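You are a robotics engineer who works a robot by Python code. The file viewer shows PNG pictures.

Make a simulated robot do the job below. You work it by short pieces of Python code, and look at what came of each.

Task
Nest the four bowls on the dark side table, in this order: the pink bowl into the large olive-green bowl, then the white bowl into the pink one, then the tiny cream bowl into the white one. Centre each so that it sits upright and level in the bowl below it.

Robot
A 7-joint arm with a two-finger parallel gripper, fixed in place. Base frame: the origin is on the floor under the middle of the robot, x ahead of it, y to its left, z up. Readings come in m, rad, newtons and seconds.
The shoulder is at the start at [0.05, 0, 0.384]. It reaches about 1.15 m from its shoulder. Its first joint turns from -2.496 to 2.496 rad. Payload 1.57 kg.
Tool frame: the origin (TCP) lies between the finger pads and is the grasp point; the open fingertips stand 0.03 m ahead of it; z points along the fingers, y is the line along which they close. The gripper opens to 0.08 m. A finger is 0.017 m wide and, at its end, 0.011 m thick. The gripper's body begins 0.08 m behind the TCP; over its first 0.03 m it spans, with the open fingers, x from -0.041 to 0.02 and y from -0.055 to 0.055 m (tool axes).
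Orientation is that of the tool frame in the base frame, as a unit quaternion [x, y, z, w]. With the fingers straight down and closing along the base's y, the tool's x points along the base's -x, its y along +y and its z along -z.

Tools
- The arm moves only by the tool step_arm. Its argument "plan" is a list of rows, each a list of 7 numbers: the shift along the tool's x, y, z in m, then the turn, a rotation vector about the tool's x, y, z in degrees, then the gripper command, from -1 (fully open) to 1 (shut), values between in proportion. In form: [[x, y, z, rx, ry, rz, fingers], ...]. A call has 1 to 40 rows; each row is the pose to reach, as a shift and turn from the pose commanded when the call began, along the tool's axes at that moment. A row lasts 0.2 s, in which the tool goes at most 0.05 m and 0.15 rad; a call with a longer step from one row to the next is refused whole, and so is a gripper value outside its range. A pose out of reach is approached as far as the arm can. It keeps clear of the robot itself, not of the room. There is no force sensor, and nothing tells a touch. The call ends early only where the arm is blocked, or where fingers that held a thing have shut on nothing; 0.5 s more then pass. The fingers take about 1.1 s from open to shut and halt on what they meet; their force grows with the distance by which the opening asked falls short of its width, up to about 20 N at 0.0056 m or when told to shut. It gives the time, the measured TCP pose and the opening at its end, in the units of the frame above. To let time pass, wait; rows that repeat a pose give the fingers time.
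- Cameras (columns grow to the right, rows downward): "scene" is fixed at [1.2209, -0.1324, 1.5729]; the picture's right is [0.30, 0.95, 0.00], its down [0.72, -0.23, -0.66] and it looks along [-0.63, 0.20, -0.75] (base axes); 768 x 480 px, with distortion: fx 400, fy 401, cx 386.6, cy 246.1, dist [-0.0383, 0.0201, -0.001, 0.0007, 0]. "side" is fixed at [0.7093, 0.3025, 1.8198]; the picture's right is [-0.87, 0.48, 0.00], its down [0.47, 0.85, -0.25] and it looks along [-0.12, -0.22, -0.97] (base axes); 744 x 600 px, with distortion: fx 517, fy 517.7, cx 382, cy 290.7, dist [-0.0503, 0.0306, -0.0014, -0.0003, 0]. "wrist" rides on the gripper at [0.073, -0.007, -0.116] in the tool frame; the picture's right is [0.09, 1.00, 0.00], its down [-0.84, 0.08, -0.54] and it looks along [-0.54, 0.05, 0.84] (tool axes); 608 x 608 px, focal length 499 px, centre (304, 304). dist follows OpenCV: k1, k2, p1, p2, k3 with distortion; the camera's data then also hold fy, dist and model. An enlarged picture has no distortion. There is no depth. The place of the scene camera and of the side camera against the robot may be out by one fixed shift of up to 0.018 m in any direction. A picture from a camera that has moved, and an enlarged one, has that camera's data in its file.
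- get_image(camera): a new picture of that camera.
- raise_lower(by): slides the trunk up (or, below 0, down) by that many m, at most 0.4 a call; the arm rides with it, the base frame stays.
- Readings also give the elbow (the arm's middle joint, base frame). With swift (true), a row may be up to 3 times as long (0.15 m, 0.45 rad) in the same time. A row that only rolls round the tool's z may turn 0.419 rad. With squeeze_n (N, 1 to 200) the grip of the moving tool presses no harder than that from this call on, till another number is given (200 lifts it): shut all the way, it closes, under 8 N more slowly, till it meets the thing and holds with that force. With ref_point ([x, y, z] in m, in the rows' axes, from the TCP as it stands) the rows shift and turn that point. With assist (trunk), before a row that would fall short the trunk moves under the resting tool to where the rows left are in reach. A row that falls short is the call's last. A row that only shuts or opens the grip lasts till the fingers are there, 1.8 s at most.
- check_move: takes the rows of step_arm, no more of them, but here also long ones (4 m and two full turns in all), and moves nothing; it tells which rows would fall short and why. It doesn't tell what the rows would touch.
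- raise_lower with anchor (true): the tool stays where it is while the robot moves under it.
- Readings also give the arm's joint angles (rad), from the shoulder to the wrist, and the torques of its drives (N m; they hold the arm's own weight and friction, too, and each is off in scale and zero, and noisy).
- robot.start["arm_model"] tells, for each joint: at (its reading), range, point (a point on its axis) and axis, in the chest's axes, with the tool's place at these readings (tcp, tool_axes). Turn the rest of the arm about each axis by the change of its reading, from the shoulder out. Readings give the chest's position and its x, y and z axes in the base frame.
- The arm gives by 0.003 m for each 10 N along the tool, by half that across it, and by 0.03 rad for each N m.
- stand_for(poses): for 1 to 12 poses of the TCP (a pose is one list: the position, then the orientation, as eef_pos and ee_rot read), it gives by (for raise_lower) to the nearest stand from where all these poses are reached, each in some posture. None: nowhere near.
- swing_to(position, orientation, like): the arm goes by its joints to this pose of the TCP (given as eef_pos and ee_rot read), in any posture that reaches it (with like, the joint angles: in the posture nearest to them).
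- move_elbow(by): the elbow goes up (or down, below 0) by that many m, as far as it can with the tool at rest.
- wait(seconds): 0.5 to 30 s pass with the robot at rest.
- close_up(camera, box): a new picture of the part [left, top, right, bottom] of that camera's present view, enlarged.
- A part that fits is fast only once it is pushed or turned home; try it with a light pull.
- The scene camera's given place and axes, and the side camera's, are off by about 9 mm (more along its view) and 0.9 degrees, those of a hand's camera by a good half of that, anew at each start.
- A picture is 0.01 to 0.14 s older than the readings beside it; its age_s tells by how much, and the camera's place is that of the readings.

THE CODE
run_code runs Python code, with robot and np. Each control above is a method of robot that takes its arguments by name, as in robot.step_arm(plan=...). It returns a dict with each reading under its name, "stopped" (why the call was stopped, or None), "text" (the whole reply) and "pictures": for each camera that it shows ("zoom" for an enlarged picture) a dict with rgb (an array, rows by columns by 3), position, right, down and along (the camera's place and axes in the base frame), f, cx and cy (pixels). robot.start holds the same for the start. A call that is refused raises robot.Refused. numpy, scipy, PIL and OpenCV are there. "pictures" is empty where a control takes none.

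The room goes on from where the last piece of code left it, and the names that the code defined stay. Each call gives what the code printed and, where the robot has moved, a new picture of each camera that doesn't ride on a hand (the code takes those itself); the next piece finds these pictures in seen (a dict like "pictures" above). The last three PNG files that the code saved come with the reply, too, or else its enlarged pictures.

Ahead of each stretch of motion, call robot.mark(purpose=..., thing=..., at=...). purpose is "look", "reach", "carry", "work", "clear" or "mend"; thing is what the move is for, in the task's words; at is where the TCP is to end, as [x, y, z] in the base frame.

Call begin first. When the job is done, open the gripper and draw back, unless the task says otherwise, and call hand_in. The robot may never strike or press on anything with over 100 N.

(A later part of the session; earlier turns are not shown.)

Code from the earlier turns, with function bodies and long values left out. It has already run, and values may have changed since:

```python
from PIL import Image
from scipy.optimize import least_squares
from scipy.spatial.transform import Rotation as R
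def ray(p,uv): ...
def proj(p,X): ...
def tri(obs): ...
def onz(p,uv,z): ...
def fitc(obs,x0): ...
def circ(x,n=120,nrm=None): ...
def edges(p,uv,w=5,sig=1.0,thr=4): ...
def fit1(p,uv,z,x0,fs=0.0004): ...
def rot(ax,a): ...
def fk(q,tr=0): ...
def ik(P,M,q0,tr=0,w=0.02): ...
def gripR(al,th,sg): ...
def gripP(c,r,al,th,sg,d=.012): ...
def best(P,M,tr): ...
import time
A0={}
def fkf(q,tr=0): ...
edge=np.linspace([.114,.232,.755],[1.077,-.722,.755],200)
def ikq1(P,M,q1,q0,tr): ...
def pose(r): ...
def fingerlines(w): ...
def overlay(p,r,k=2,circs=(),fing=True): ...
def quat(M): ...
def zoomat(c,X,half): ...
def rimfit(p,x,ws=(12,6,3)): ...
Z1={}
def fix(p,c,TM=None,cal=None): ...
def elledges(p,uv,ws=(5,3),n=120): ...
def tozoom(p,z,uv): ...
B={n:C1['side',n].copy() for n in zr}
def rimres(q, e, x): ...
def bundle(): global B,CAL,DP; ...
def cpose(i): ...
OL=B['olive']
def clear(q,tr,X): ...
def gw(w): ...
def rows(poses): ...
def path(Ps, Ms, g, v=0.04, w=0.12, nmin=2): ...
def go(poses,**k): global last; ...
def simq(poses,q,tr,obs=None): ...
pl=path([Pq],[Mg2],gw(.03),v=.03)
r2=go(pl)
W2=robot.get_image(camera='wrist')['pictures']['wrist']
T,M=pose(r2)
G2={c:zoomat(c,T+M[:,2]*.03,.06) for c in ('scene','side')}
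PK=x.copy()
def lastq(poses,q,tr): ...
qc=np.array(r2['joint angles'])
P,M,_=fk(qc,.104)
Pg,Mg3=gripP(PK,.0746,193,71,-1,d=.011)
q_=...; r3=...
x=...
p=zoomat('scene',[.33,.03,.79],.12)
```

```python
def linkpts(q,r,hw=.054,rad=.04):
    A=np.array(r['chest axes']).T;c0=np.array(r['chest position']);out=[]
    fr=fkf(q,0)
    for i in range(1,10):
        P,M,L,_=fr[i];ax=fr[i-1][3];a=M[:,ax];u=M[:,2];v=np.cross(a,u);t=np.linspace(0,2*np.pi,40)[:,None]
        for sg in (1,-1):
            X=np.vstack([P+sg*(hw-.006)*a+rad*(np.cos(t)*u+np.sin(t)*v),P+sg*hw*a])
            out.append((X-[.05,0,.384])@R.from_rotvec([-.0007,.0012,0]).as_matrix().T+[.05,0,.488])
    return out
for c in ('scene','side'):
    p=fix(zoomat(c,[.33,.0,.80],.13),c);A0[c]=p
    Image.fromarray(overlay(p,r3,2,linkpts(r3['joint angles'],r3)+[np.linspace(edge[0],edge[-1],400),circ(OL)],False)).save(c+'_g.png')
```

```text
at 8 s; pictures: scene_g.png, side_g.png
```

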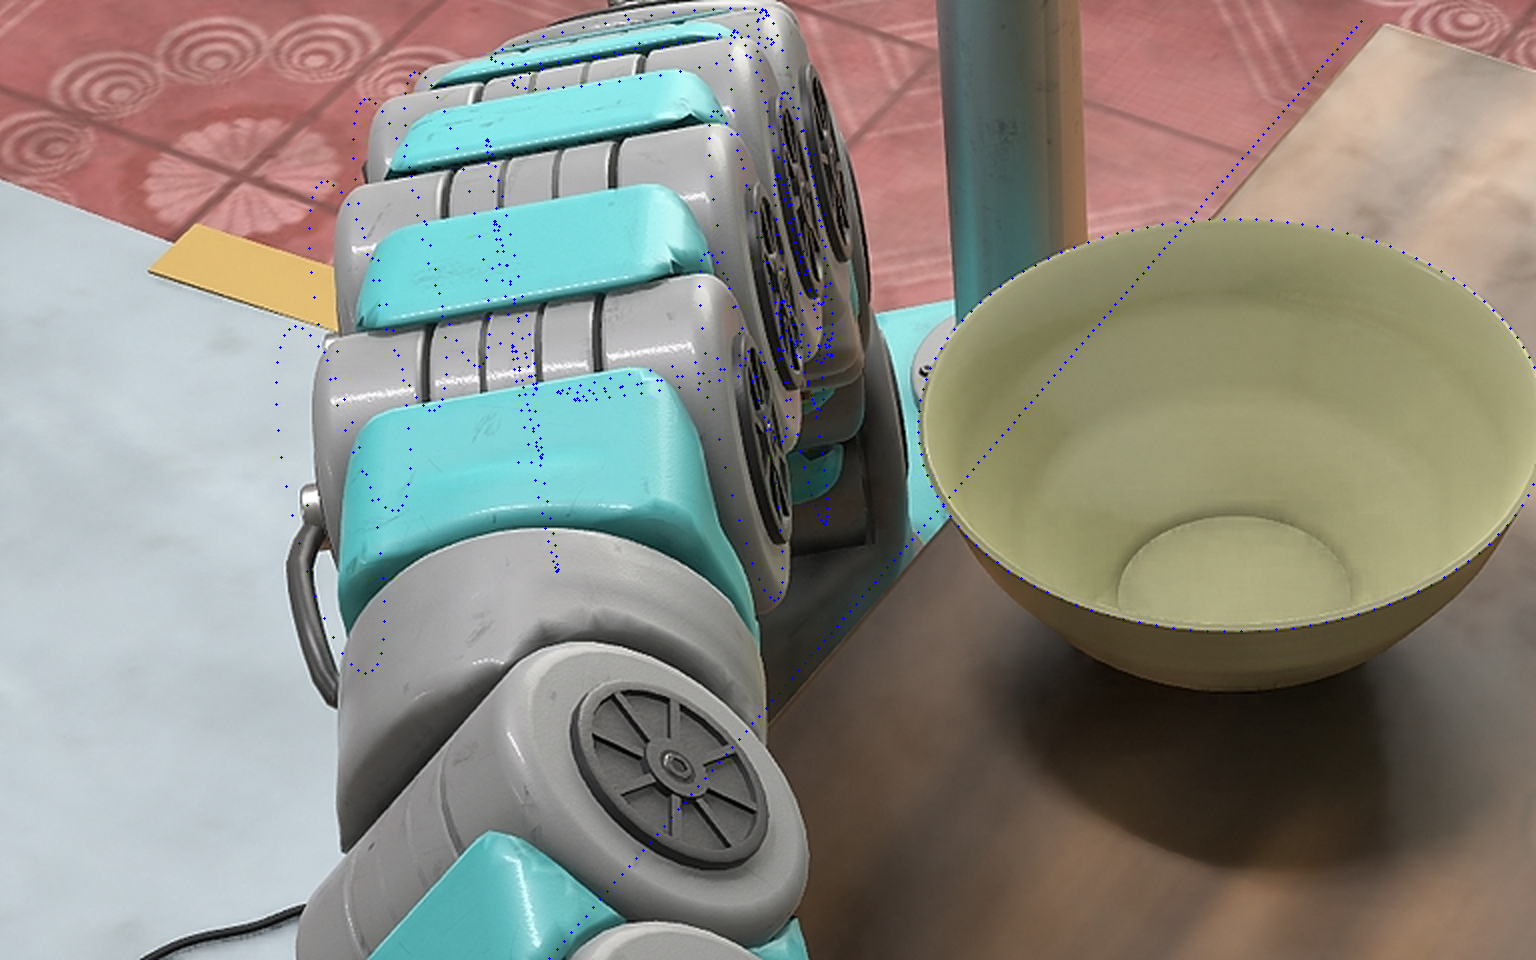

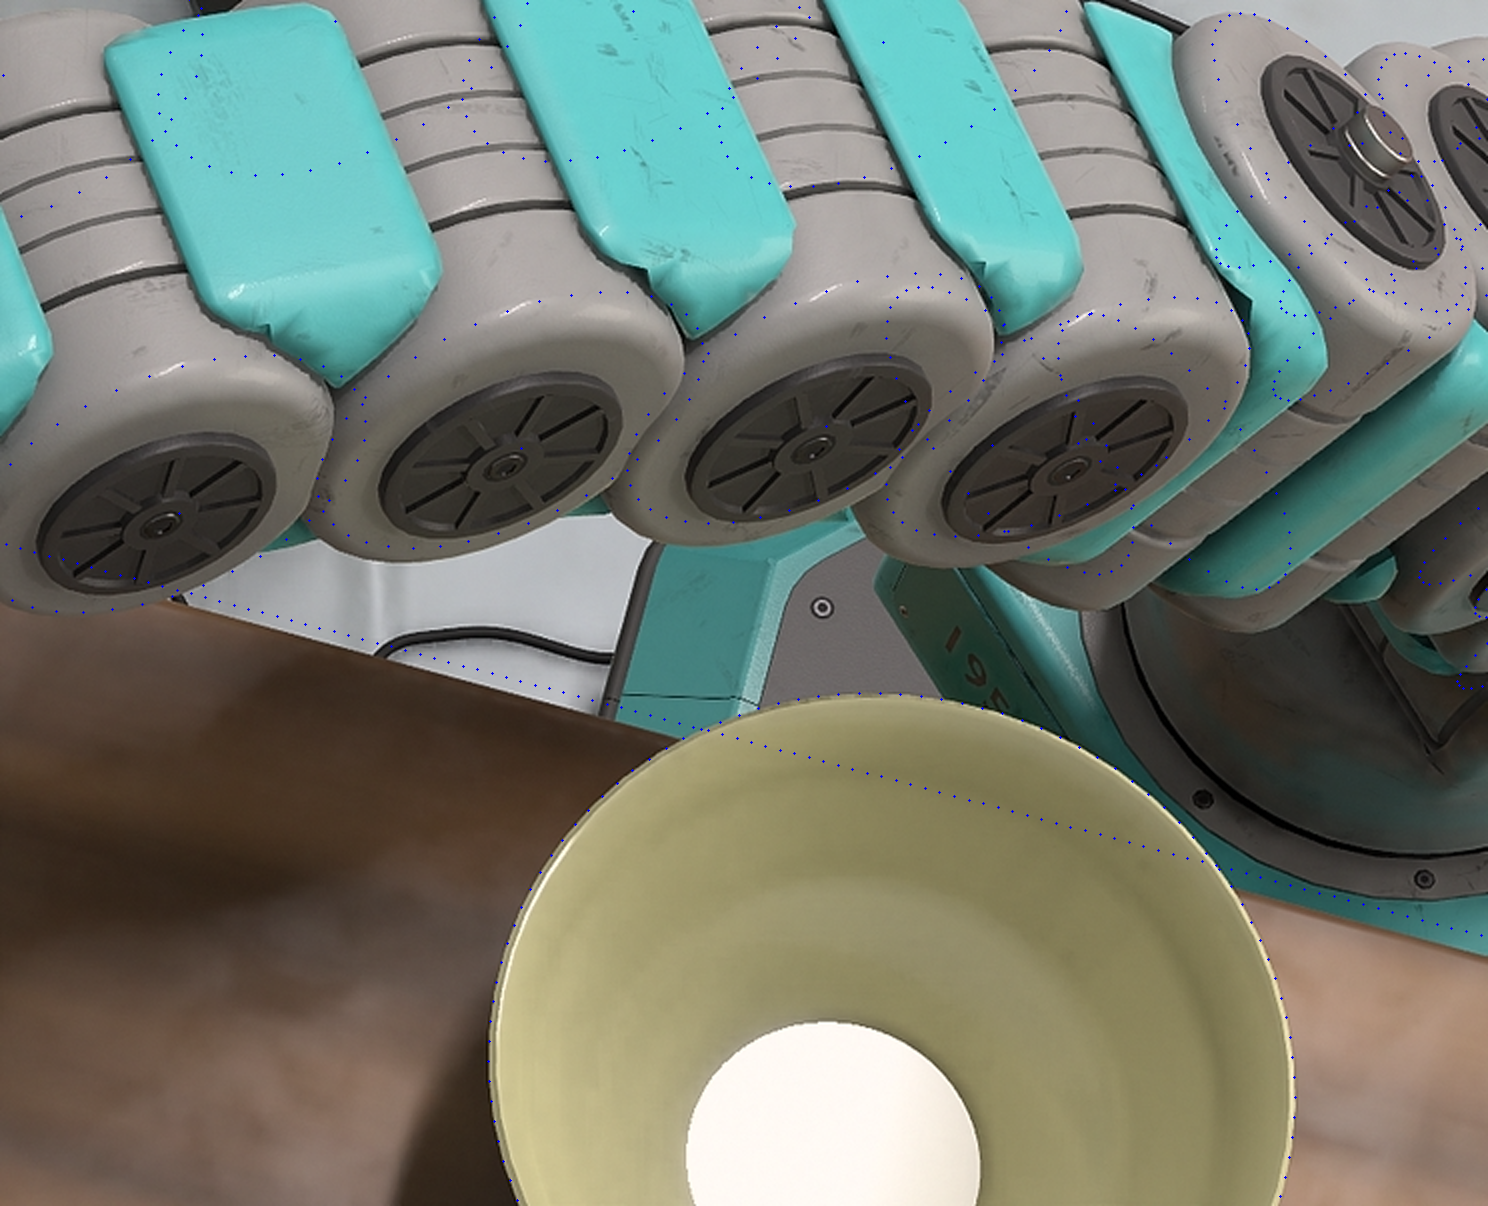

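```python
pe=onz(A0['side'],np.array([(200,611),(680,740),(1260,894),(1480,955)])/2,.745);print(pe)
pe2=onz(A0['scene'],np.array([(1385,25),(1215,216),(950,522),(775,720)])/2,.745);print(pe2)
pa=np.vstack([pe,pe2]);k=np.polyfit(pa[:,0],pa[:,1],1);xs=np.linspace(.12,1.07,500);edge=np.stack([xs,np.polyval(k,xs),0*xs+.745],1)
def clear(q,tr,X):
    d=9;X=X-[.001,.003,-.001]
    for i,(P,M,L,ax) in enumerate(fkf(q,tr)[:14]):
        h=(np.array([.053,.042,L/2]) if i in(4,) else np.array([.052,.052,L/2]) if i in (3,5) else np.array([.041,.052,L/2]))-[.008,.008,0]
        v=abs((X-P-M[:,2]*L/2)@M)-h
        d=min(d,(np.linalg.norm(np.maximum(v,0),axis=1)+np.minimum(v.max(1),0)).min()-.008)
    return d
q_=r3['joint angles'];print(clear(q_,.104,circ(OL)),clear(q_,.104,edge),fk(q_,.104)[0]-r3['eef_pos'])
for th in (66,68,70,72):
    for al in (191,193,195,197):
        Pg,Mg3=gripP(PK,.0746,al,th,-1,d=.011)
        print(th,al,lastq(path([Pg],[Mg3],0,v=.02),q_,.104))
```

```text
[[ 0.42670306 -0.07010447  0.745     ]
 [ 0.34607662  0.01031465  0.745     ]
 [ 0.24970666  0.10581183  0.745     ]
 [ 0.21385599  0.14219528  0.745     ]]
[[ 0.11924416  0.23968333  0.745     ]
 [ 0.19865354  0.15877898  0.745     ]
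 [ 0.31194833  0.04599541  0.745     ]
 [ 0.37685612 -0.01982643  0.745     ]]
0.025747209177250416 0.04940919604706982 [-0.00378104 -0.00394154  0.0031777 ]
66 191 (array([0.09, 0.34, 0.02, 0.08, 0.43, 0.24, 1.09]), np.float64(0.0), array([0.007, 0.013]))
66 193 (array([0.08, 0.35, 0.03, 0.07, 0.47, 0.25, 1.03]), np.float64(0.0), array([0.01 , 0.008]))
66 195 (array([0.08, 0.36, 0.04, 0.05, 0.51, 0.27, 0.99]), np.float64(0.0), array([0.013, 0.001]))
66 197 (array([0.08, 0.38, 0.06, 0.03, 0.54, 0.3 , 0.96]), np.float64(0.0), array([ 0.016, -0.008]))
68 191 (array([0.08, 0.33, 0.02, 0.11, 0.5 , 0.21, 1.01]), np.float64(0.0), array([0.007, 0.02 ]))
68 193 (array([0.08, 0.34, 0.04, 0.09, 0.54, 0.22, 0.95]), np.float64(0.0), array([0.01 , 0.016]))
68 195 (array([0.08, 0.35, 0.05, 0.08, 0.58, 0.24, 0.9 ]), np.float64(0.0), array([0.013, 0.01 ]))
68 197 (array([0.07, 0.36, 0.06, 0.06, 0.6 , 0.27, 0.87]), np.float64(0.0), array([0.016, 0.003]))
70 191 (array([0.07, 0.32, 0.03, 0.13, 0.57, 0.18, 0.92]), np.float64(0.0), array([0.007, 0.025]))
70 193 (array([0.07, 0.33, 0.05, 0.12, 0.61, 0.2 , 0.86]), np.float64(0.0), array([0.01 , 0.021]))
70 195 (array([0.06, 0.34, 0.06, 0.1 , 0.65, 0.22, 0.81]), np.float64(0.0), array([0.012, 0.016]))
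70 197 (array([0.06, 0.35, 0.08, 0.08, 0.67, 0.24, 0.78]), np.float64(0.0), array([0.015, 0.01 ]))
72 191 (array([0.05, 0.32, 0.05, 0.14, 0.66, 0.16, 0.81]), np.float64(0.0), array([0.005, 0.027]))
72 193 (array([0.04, 0.32, 0.07, 0.13, 0.69, 0.18, 0.75]), np.float64(0.0), array([0.007, 0.023]))
72 195 (array([0.03, 0.33, 0.08, 0.12, 0.72, 0.2 , 0.71]), np.float64(0.0), array([0.01 , 0.019]))
72 197 (array([0.03, 0.34, 0.1 , 0.1 , 0.74, 0.22, 0.68]), np.float64(0.0), array([0.013, 0.013]))
at 8 s; pictures: none, as the robot has not moved
```

```python
Pg,Mg3=gripP(PK,.0746,194.5,70,-1,d=.012);Pg[2]-=.001
robot.mark(purpose='reach',thing='pink bowl',at=Pg.round(3).tolist())
r4=go(path([Pg],[Mg3],gw(.0292),v=.016))
q_=r4['joint angles'];print(clear(q_,.104,circ(OL)),clear(q_,.104,edge))
W4=robot.get_image(camera='wrist')['pictures']['wrist']
Image.fromarray(overlay(fix(W4,'wrist',pose(r4)),r4,2,[circ(PK)])).save('w.png')
T,M=pose(r4)
G4={c:zoomat(c,T+M[:,2]*.03,.05) for c in ('scene','side')}
Image.fromarray(overlay(fix(G4['side'],'side'),r4,1,[circ(PK,200)])).save('side_g.png')
p=zoomat('scene',[.33,.03,.79],.12);Image.fromarray(overlay(fix(p,'scene'),r4,1,[circ(OL)],False)).save('scene_g.png')
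```

```text
time_s: 9.4
eef_pos: [0.9732, -0.0294, 0.8085]
ee_rot: [0.503, 0.647, 0.452, 0.352]
width: 0.0292
joint angles: [0.063, 0.335, 0.058, 0.11, 0.651, 0.208, 0.812]
joint torques: [0.11, -21.46, -0.15, -6.19, 0.8, -0.47, 0.09]
elbow: [0.4992, -0.0655, 0.8818]
joints allow a turn about the tool's z of: [2.094, -4.363]
trunk travel left (down, up): [-0.208, 0.002]
chest position: [0.0036, 0.0024, 0.5745]
chest axes: [[1.0, 0.0, -0.0053], [0.0, 1.0, -0.0039], [0.0053, 0.0039, 1.0]]
err mm [ 0.6 -0.  -0.3] deg [-0.07  0.07 -0.26]
0.012003319230604263 0.018585079035753273
at 9 s; pictures: scene, side, w.png, side_g.png, scene_g.png
```

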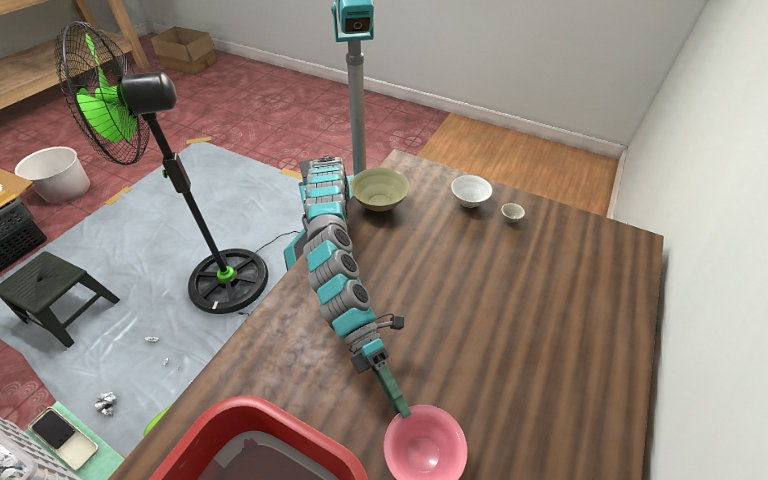

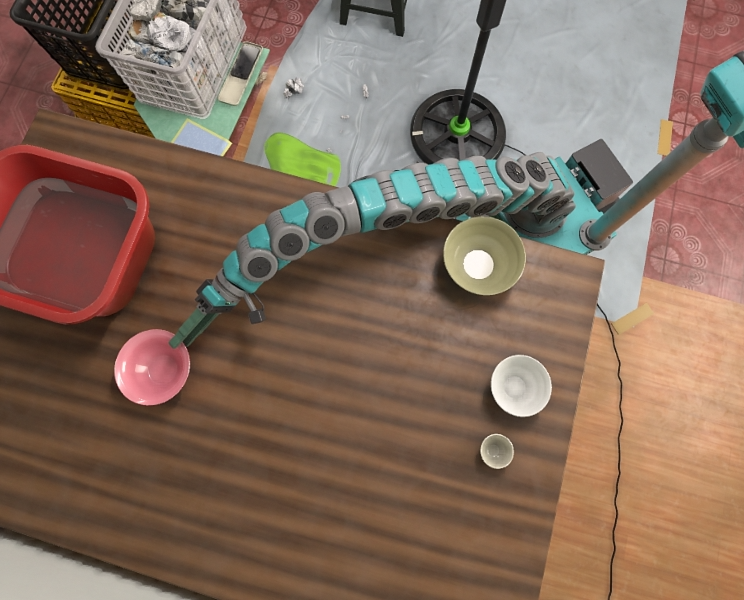

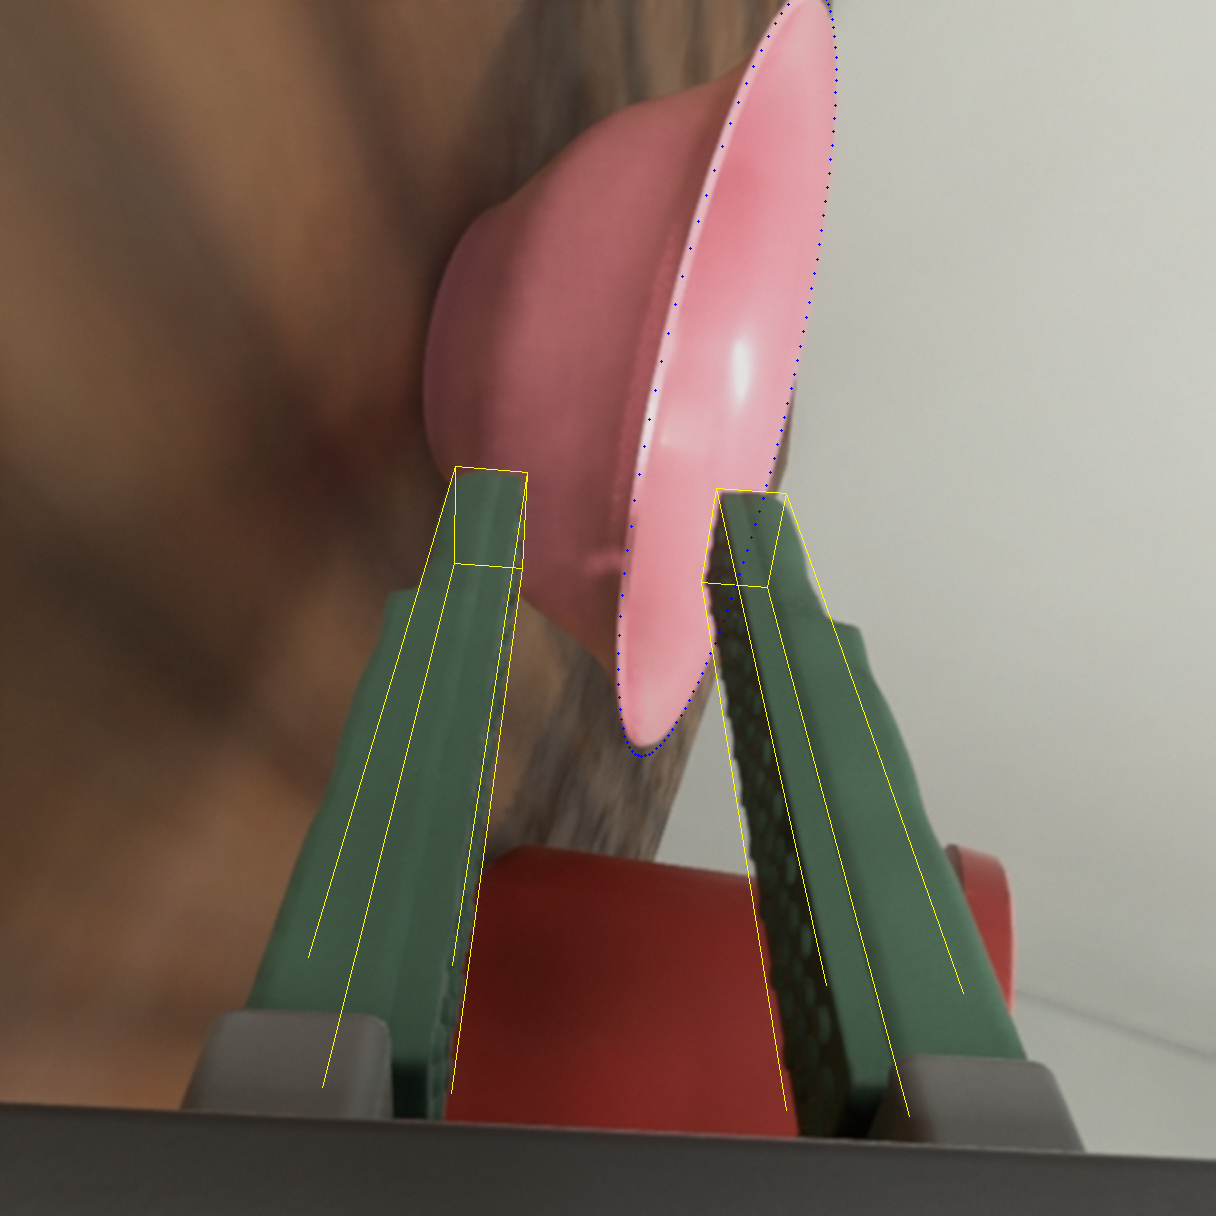

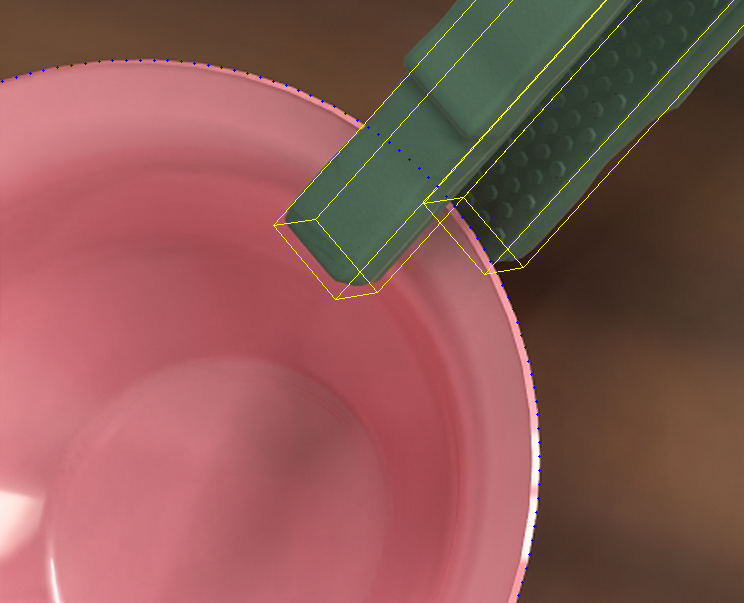

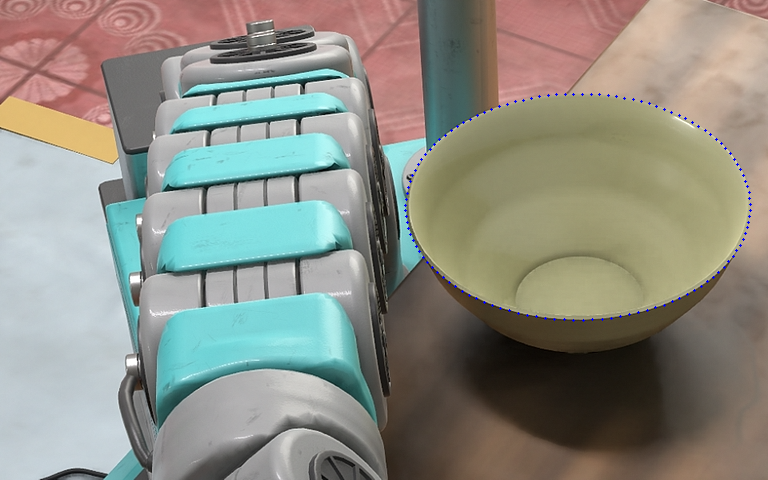

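```python
r5=go([(Pg,Mg3,1)])
W5=robot.get_image(camera='wrist')['pictures']['wrist']
Image.fromarray(overlay(fix(W5,'wrist',pose(r5)),r5,2,[circ(PK)])).save('w.png')
G5={c:zoomat(c,PK[:3]-[.015,0,0],.1) for c in ('scene','side')}
for c in G5: Image.fromarray(overlay(fix(G5[c],c),r5,1,[circ(PK,200)])).save(c+'_g.png')
```

```text
time_s: 10.5
eef_pos: [0.9733, -0.029, 0.8081]
ee_rot: [0.503, 0.649, 0.45, 0.35]
width: 0.0029
joint angles: [0.066, 0.337, 0.056, 0.106, 0.637, 0.211, 0.827]
joint torques: [0.91, -28.69, -0.09, -10.79, 1.07, -2.69, 0.12]
elbow: [0.5013, -0.0654, 0.8845]
joints allow a turn about the tool's z of: [2.094, -4.363]
trunk travel left (down, up): [-0.208, 0.002]
chest position: [0.0038, 0.0024, 0.5745]
chest axes: [[1.0, 0.0, -0.0056], [0.0, 1.0, -0.0039], [0.0056, 0.0039, 1.0]]
err mm [ 0.7  0.4 -0.7] deg [-0.2   0.42 -0.12]
at 11 s; pictures: scene, side, w.png, scene_g.png, side_g.png
```

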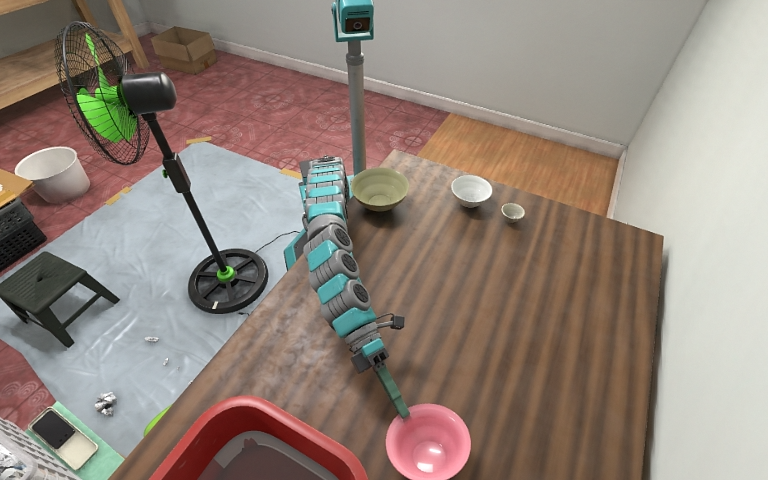

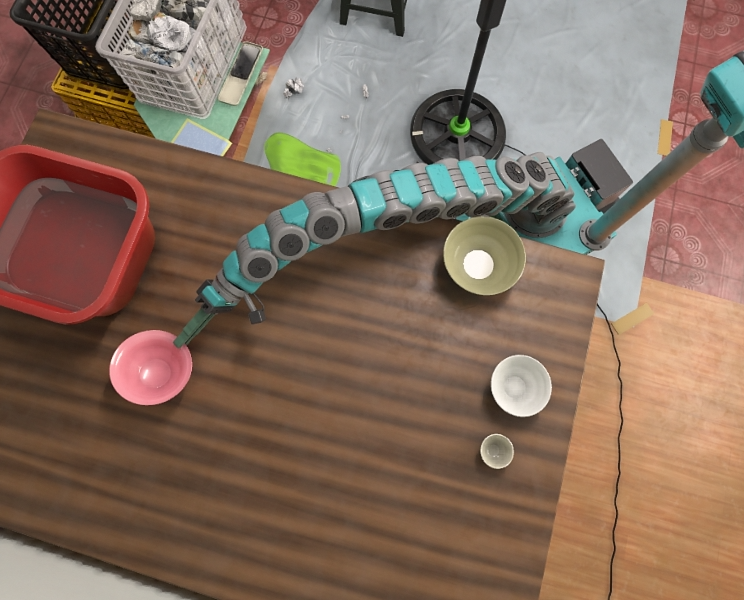

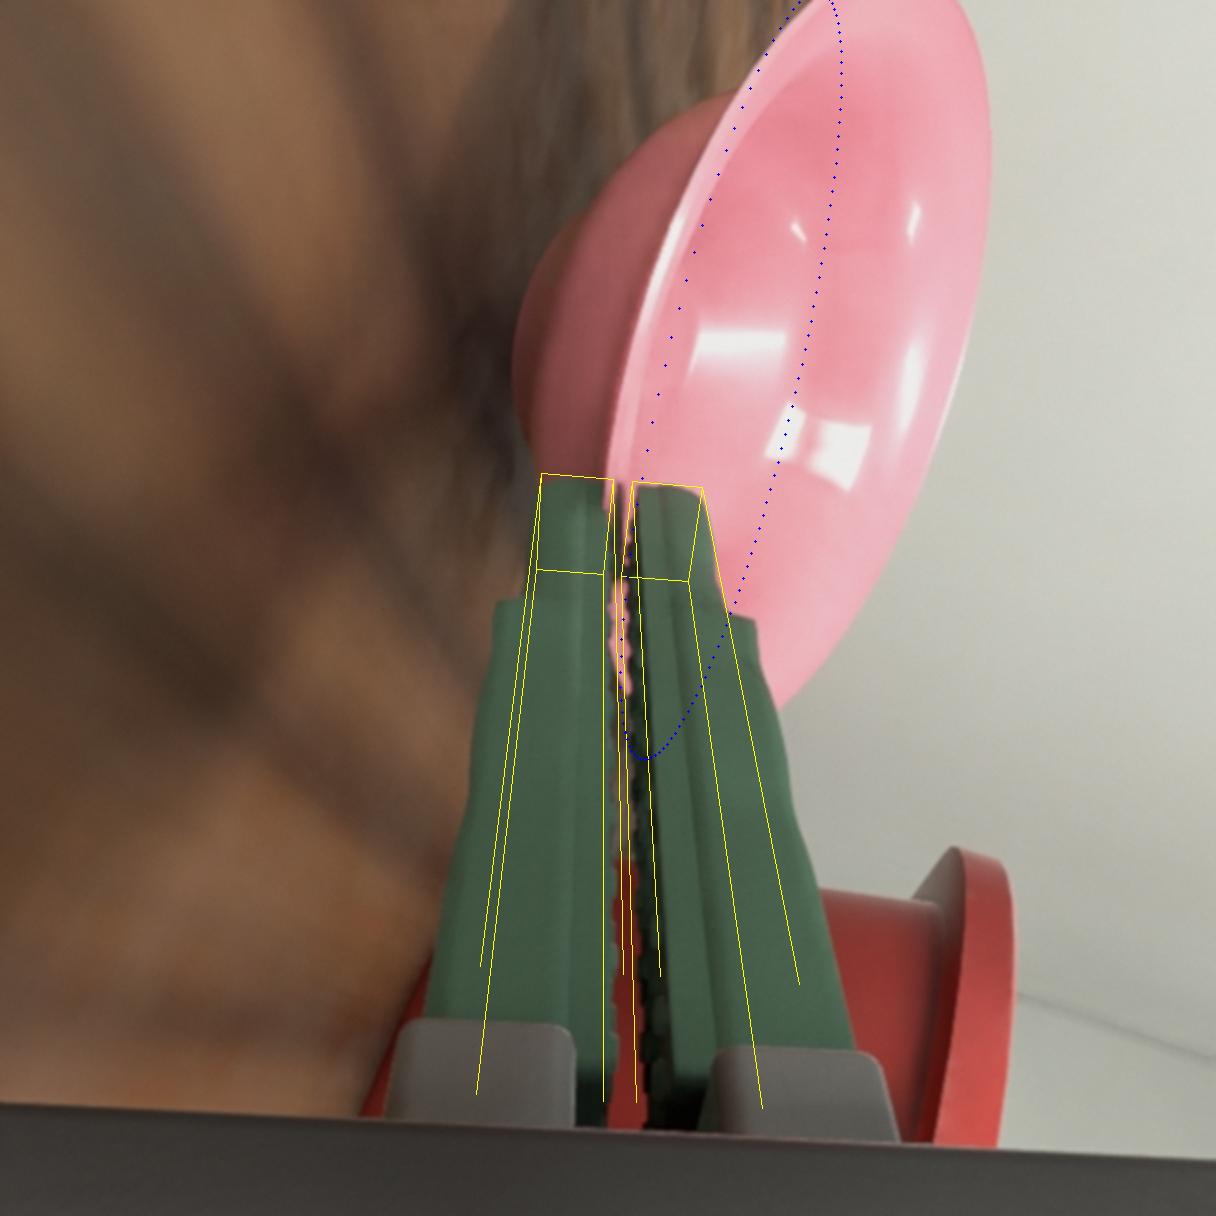

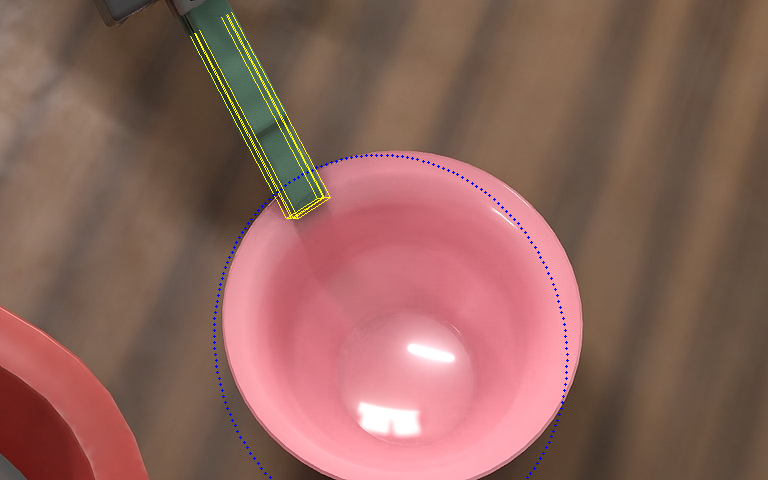

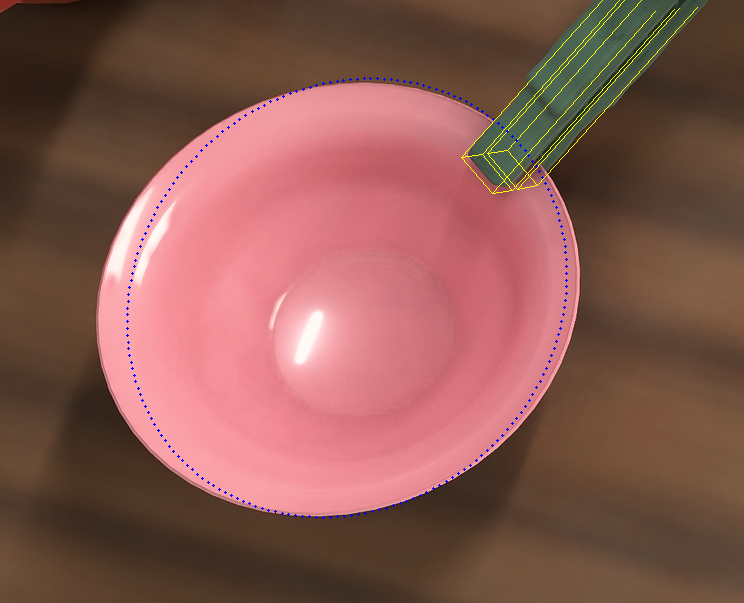

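```python
def circ5(x,rad,n=120): return circ([*x[:3],rad],n,x[3:5])
def res5(q,e,x,rad):
    Rm=R.from_rotvec([x[3],x[4],0]).as_matrix();n=Rm[:,2];d=ray(q,e)
    P=q['position']+d*(((x[:3]-q['position'])@n)/(d@n))[:,None];l=(P-x[:3])@Rm;a=np.arctan2(l[:,1],l[:,0])
    f=lambda a:proj(q,x[:3]+rad*np.stack([np.cos(a),np.sin(a),0*a],1)@Rm.T)
    u=f(a);t=f(a+1e-3)-u;t/=np.linalg.norm(t,axis=1,keepdims=True);v=e-u
    return v[:,0]*t[:,1]-v[:,1]*t[:,0]
def fit5(obs,x,rad):
    r=least_squares(lambda x:np.concatenate([res5(q,np.array(e,float),x,rad) for q,e in obs]),x,loss='cauchy',f_scale=1.,x_scale=[.001]*3+[.01]*2)
    return r.x,np.median(abs(r.fun))
def track5(pics,x,rad,ws=(8,4,3)):
    for w in ws:
        x,m=fit5([(q,edges(q,proj(q,circ5(x,rad)),w)) for q in pics],x,rad)
    return x,m
qs_=[fix(G5[c],c) for c in ('scene','side')]
obs=[(qs_[0],[(222,312),(400,151),(583,325),(500,460),(300,455),(520,195)]),(qs_[1],[(97,320),(365,82),(580,275),(315,517),(170,165),(160,460),(510,430)])]
x=least_squares(lambda x:np.concatenate([res5(q,np.array(e,float),x,.0746) for q,e in obs]),[1.06,-.007,.825,.07,-.3]).x
x,m=track5(qs_,x,.0746);print(x,m,np.degrees(np.linalg.norm(x[3:])))
def inhand(x,r):
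    T,M=pose(r);n=R.from_rotvec([x[3],x[4],0]).apply([0,0,1.]);return (x[:3]-T)@M,n@M
print(inhand(x,r5))
qw=fix(robot.get_image(camera='wrist')['pictures']['wrist'],'wrist',pose(r5))
xw,m=track5([qw],x,.0746,(6,4,3));print(xw,m,inhand(xw,r5))
Image.fromarray(overlay(qw,r5,2,[circ5(x,.0746)])).save('w.png')
X5=x
```

```text
[ 1.05637694 -0.0019087   0.82133137  0.02417325 -0.29828027] 0.4941238227560898 17.146231515993076
(array([0.00558572, 0.04288152, 0.07707633]), array([ 0.0483906 ,  0.79382843, -0.60621348]))
[ 1.05945482 -0.00146503  0.82080135  0.02545451 -0.31759425] 0.23893797754573964 (array([0.00525182, 0.0434649 , 0.08015842]), array([ 0.05179639,  0.78198583, -0.62114033]))
at 11 s; pictures: w.png
```

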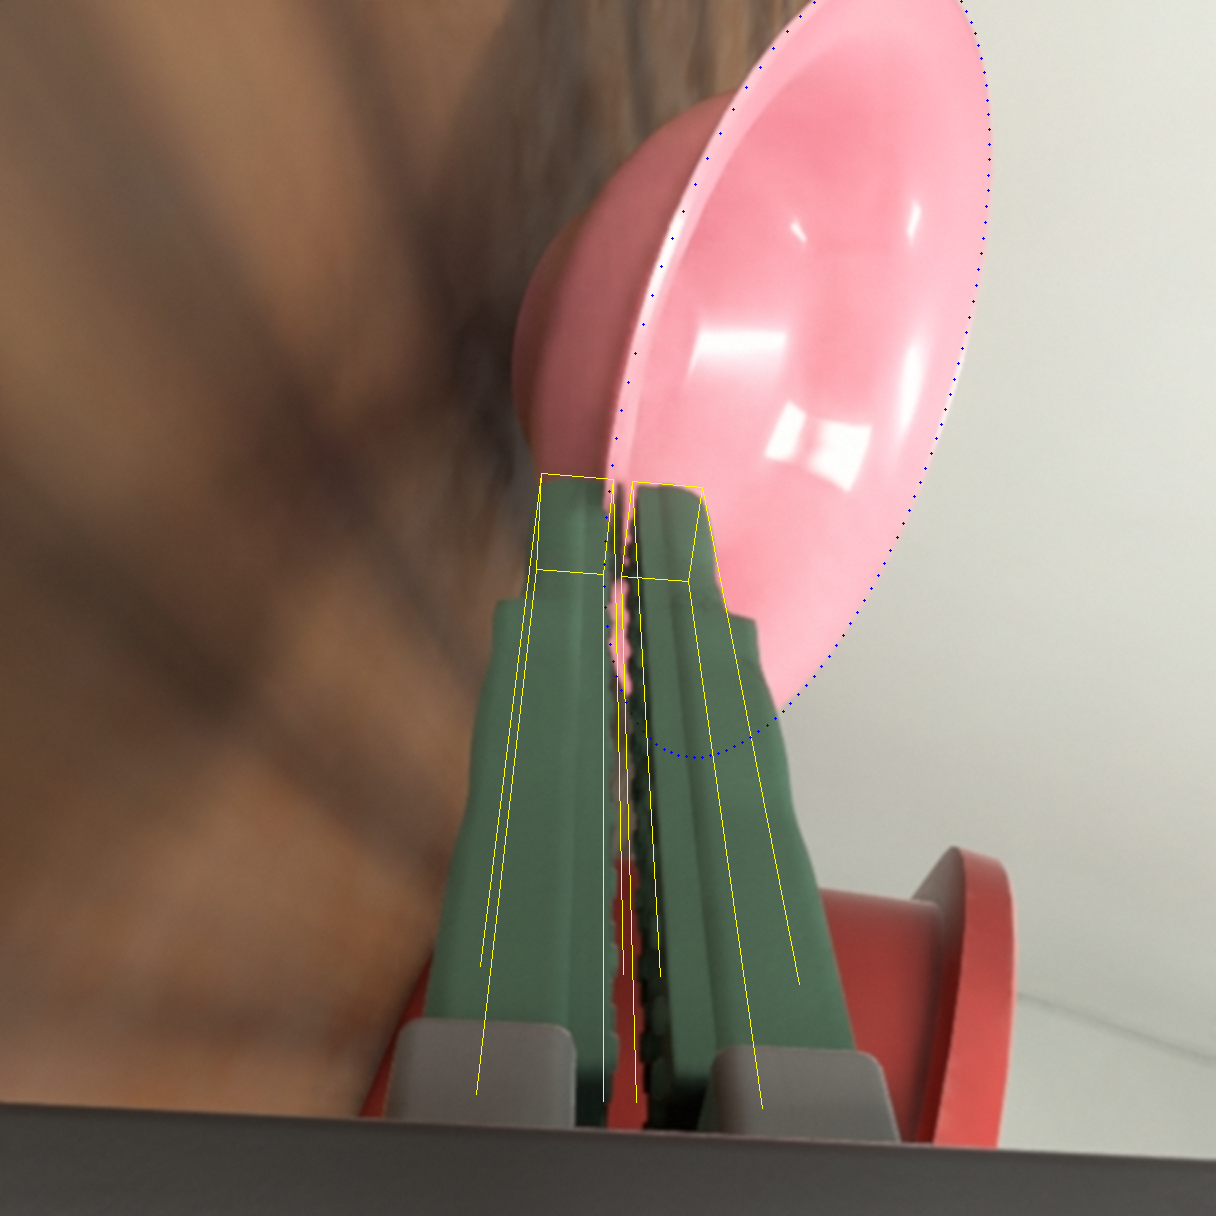

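```python
def hold(cn,c,al,phi=0):
    # tool pose that puts the held rim centre at c, hand at azimuth al, far side lowered by phi deg
    ct,nt=cn;et=np.array([0,0,.022])-ct;et-=nt*(et@nt);et/=np.linalg.norm(et)
    a=np.radians(al);e=np.array([np.cos(a),np.sin(a),0]);z=np.array([0,0,1.]);f=np.radians(phi)
    e2=e*np.cos(f)+z*np.sin(f);n2=z*np.cos(f)-e*np.sin(f)
    M=np.stack([e2,np.cross(n2,e2),n2],1)@np.stack([et,np.cross(nt,et),nt],1).T
    return np.array(c)-M@ct,M
HP=inhand(xw,r5)
for alf in (235,250):
    way=[hold(HP,[1.02,-.012,.865],195,-11),hold(HP,[.90,-.01,.895],196,0),hold(HP,[.62,.03,.905],212),hold(HP,[.45,.09,.905],alf-12),hold(HP,[*OL[:2],.895],alf)]
    pl=path([w[0] for w in way],[w[1] for w in way],1,v=.04,w=.1)
    print(alf,len(pl));simq(pl+[(*hold(HP,[*OL[:2],z],alf),1) for z in (.86,.825)],r5['joint angles'],.104)
```

```text
235 20
[ 0.964 -0.031  0.824] 0.0 [0.08 0.33 0.05 0.09 0.56 0.24 0.94] 0.013 0.02
[ 0.943 -0.035  0.853] 0.0 [0.1  0.32 0.04 0.07 0.44 0.29 1.11] 0.015 0.027
[ 0.912 -0.035  0.876] 0.0 [0.11 0.3  0.03 0.07 0.39 0.33 1.19] 0.022 0.043
[ 0.877 -0.035  0.894] 0.0 [0.12 0.27 0.02 0.09 0.36 0.35 1.2 ] 0.034 0.061
[ 0.84  -0.035  0.906] 0.0 [0.14 0.23 0.02 0.12 0.34 0.37 1.21] 0.053 0.079
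[ 0.801 -0.034  0.911] 0.0 [0.14 0.19 0.02 0.16 0.34 0.37 1.18] 0.077 0.098
[ 0.762 -0.033  0.914] 0.0 [0.12 0.15 0.05 0.21 0.35 0.35 1.09] 0.104 0.109
[ 0.723 -0.032  0.916] 0.0 [0.11 0.11 0.07 0.25 0.34 0.34 1.01] 0.128 0.119
[ 0.684 -0.029  0.918] 0.0 [0.11 0.07 0.1  0.29 0.33 0.33 0.96] 0.15 0.128
[ 0.645 -0.027  0.919] 0.0 [0.11 0.04 0.12 0.32 0.32 0.33 0.91] 0.171 0.136
[ 0.606 -0.023  0.92 ] 0.0 [0.12 0.01 0.14 0.35 0.3  0.33 0.87] 0.185 0.143
[ 0.567 -0.02   0.92 ] 0.0 [ 0.14 -0.02  0.16  0.37  0.28  0.34  0.83] 0.196 0.149
[ 0.528 -0.015  0.921] 0.0 [ 0.16 -0.05  0.19  0.4   0.25  0.35  0.8 ] 0.199 0.153
[ 0.49  -0.005  0.921] 0.0 [ 0.18 -0.08  0.21  0.42  0.24  0.36  0.78] 0.195 0.157
[0.453 0.007 0.921] 0.0 [ 0.2  -0.11  0.22  0.43  0.22  0.37  0.77] 0.193 0.16
[0.416 0.02  0.921] 0.0 [ 0.22 -0.14  0.24  0.45  0.21  0.38  0.76] 0.194 0.164
[0.379 0.03  0.92 ] 0.0 [ 0.25 -0.16  0.27  0.46  0.19  0.4   0.75] 0.201 0.167
[0.347 0.036 0.917] 0.0 [ 0.28 -0.17  0.32  0.47  0.15  0.43  0.7 ] 0.207 0.168
[0.327 0.039 0.913] 0.0 [ 0.3  -0.18  0.35  0.47  0.12  0.45  0.67] 0.211 0.168
[0.318 0.041 0.911] 0.0 [ 0.31 -0.18  0.37  0.47  0.11  0.46  0.66] 0.213 0.168
[0.318 0.041 0.876] 0.0 [ 0.41 -0.19  0.42  0.51  0.04  0.43  0.62] 0.191 0.167
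[0.318 0.041 0.841] 0.0 [ 0.54 -0.18  0.48  0.54 -0.02  0.41  0.58] 0.169 0.165
250 21
[ 0.964 -0.031  0.824] 0.0 [0.08 0.33 0.05 0.09 0.56 0.24 0.93] 0.013 0.02
[ 0.944 -0.034  0.852] 0.0 [0.1  0.32 0.04 0.07 0.45 0.29 1.1 ] 0.015 0.027
[ 0.914 -0.035  0.875] 0.0 [0.11 0.3  0.03 0.07 0.39 0.33 1.19] 0.021 0.041
[ 0.881 -0.035  0.892] 0.0 [0.12 0.27 0.02 0.09 0.36 0.35 1.2 ] 0.032 0.059
[ 0.845 -0.035  0.905] 0.0 [0.14 0.24 0.02 0.11 0.35 0.36 1.21] 0.05 0.076
[ 0.808 -0.034  0.911] 0.0 [0.14 0.2  0.02 0.15 0.34 0.37 1.19] 0.072 0.094
[ 0.77  -0.033  0.914] 0.0 [0.13 0.16 0.04 0.2  0.35 0.35 1.1 ] 0.099 0.107
[ 0.732 -0.032  0.916] 0.0 [0.11 0.12 0.07 0.24 0.34 0.34 1.03] 0.123 0.116
[ 0.694 -0.03   0.917] 0.0 [0.11 0.08 0.09 0.28 0.33 0.33 0.97] 0.145 0.126
[ 0.657 -0.027  0.919] 0.0 [0.11 0.05 0.11 0.31 0.32 0.33 0.93] 0.166 0.134
[ 0.619 -0.024  0.92 ] 0.0 [0.12 0.02 0.13 0.34 0.3  0.33 0.88] 0.182 0.141
[ 0.581 -0.021  0.92 ] 0.0 [ 0.13 -0.01  0.15  0.37  0.28  0.34  0.85] 0.192 0.147
[ 0.543 -0.017  0.921] 0.0 [ 0.15 -0.04  0.18  0.39  0.26  0.34  0.82] 0.201 0.152
[ 0.512 -0.013  0.921] 0.0 [ 0.16 -0.06  0.22  0.4   0.23  0.37  0.75] 0.202 0.154
[ 0.482 -0.006  0.921] 0.0 [ 0.17 -0.07  0.25  0.4   0.2   0.39  0.69] 0.203 0.156
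[0.453 0.001 0.921] 0.0 [ 0.17 -0.08  0.28  0.4   0.18  0.42  0.64] 0.206 0.157
[0.425 0.008 0.921] 0.0 [ 0.17 -0.09  0.31  0.4   0.16  0.45  0.6 ] 0.208 0.159
[0.396 0.015 0.92 ] 0.0 [ 0.17 -0.11  0.34  0.4   0.14  0.48  0.56] 0.212 0.16
[0.367 0.022 0.917] 0.0 [ 0.17 -0.12  0.37  0.41  0.11  0.5   0.52] 0.213 0.162
[0.348 0.027 0.913] 0.0 [ 0.18 -0.12  0.39  0.41  0.1   0.52  0.49] 0.213 0.163
[0.338 0.03  0.911] 0.0 [ 0.18 -0.13  0.39  0.41  0.09  0.52  0.48] 0.213 0.163
[0.338 0.03  0.876] 0.0 [ 0.25 -0.13  0.44  0.45  0.03  0.5   0.44] 0.19 0.163
[0.338 0.03  0.841] 0.0 [ 0.34 -0.13  0.48  0.48 -0.03  0.47  0.4 ] 0.169 0.162
at 11 s; pictures: none, as the robot has not moved
```

```python
alf=245
way=[hold(HP,[1.02,-.012,.865],195,-11),hold(HP,[.90,-.01,.895],197,0),hold(HP,[.62,.04,.908],217),hold(HP,[.45,.09,.908],236),hold(HP,[*OL[:2],.89],alf)]
pl=path([w[0] for w in way],[w[1] for w in way],1,v=.034,w=.08)
robot.mark(purpose='carry',thing='pink bowl',at=hold(HP,[*OL[:2],.825],alf)[0].round(3).tolist())
r6=go(pl)
qw=fix(robot.get_image(camera='wrist')['pictures']['wrist'],'wrist',pose(r6))
x0=np.r_[OL[:2],.89,0,0]
Image.fromarray(overlay(qw,r6,2,[circ5(x0,.0746),circ(OL)])).save('w.png')
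G6={c:zoomat(c,[*OL[:2],.84],.12) for c in ('scene','side')}
for c in G6: Image.fromarray(overlay(fix(G6[c],c),r6,2,[circ5(x0,.0746),circ(OL)])).save(c+'_g.png')
```

```text
time_s: 15.5
eef_pos: [0.3307, 0.033, 0.908]
ee_rot: [0.239, 0.869, 0.424, 0.087]
width: 0.0029
joint angles: [0.316, -0.14, 0.365, 0.445, 0.168, 0.501, 0.454]
joint torques: [0.33, -6.66, -1.48, -5.04, 2.17, -2.13, 0.14]
elbow: [-0.0, -0.1486, 1.0383]
joints allow a turn about the tool's z of: [1.396, -4.014]
trunk travel left (down, up): [-0.208, 0.002]
chest position: [0.0018, 0.0016, 0.5737]
chest axes: [[1.0, 0.0, -0.0031], [0.0, 1.0, -0.0035], [0.0031, 0.0035, 1.0]]
err mm [-0.5  0.2  2.5] deg [-0.27  0.13 -0.1 ]
at 15 s; pictures: scene, side, w.png, scene_g.png, side_g.png
```

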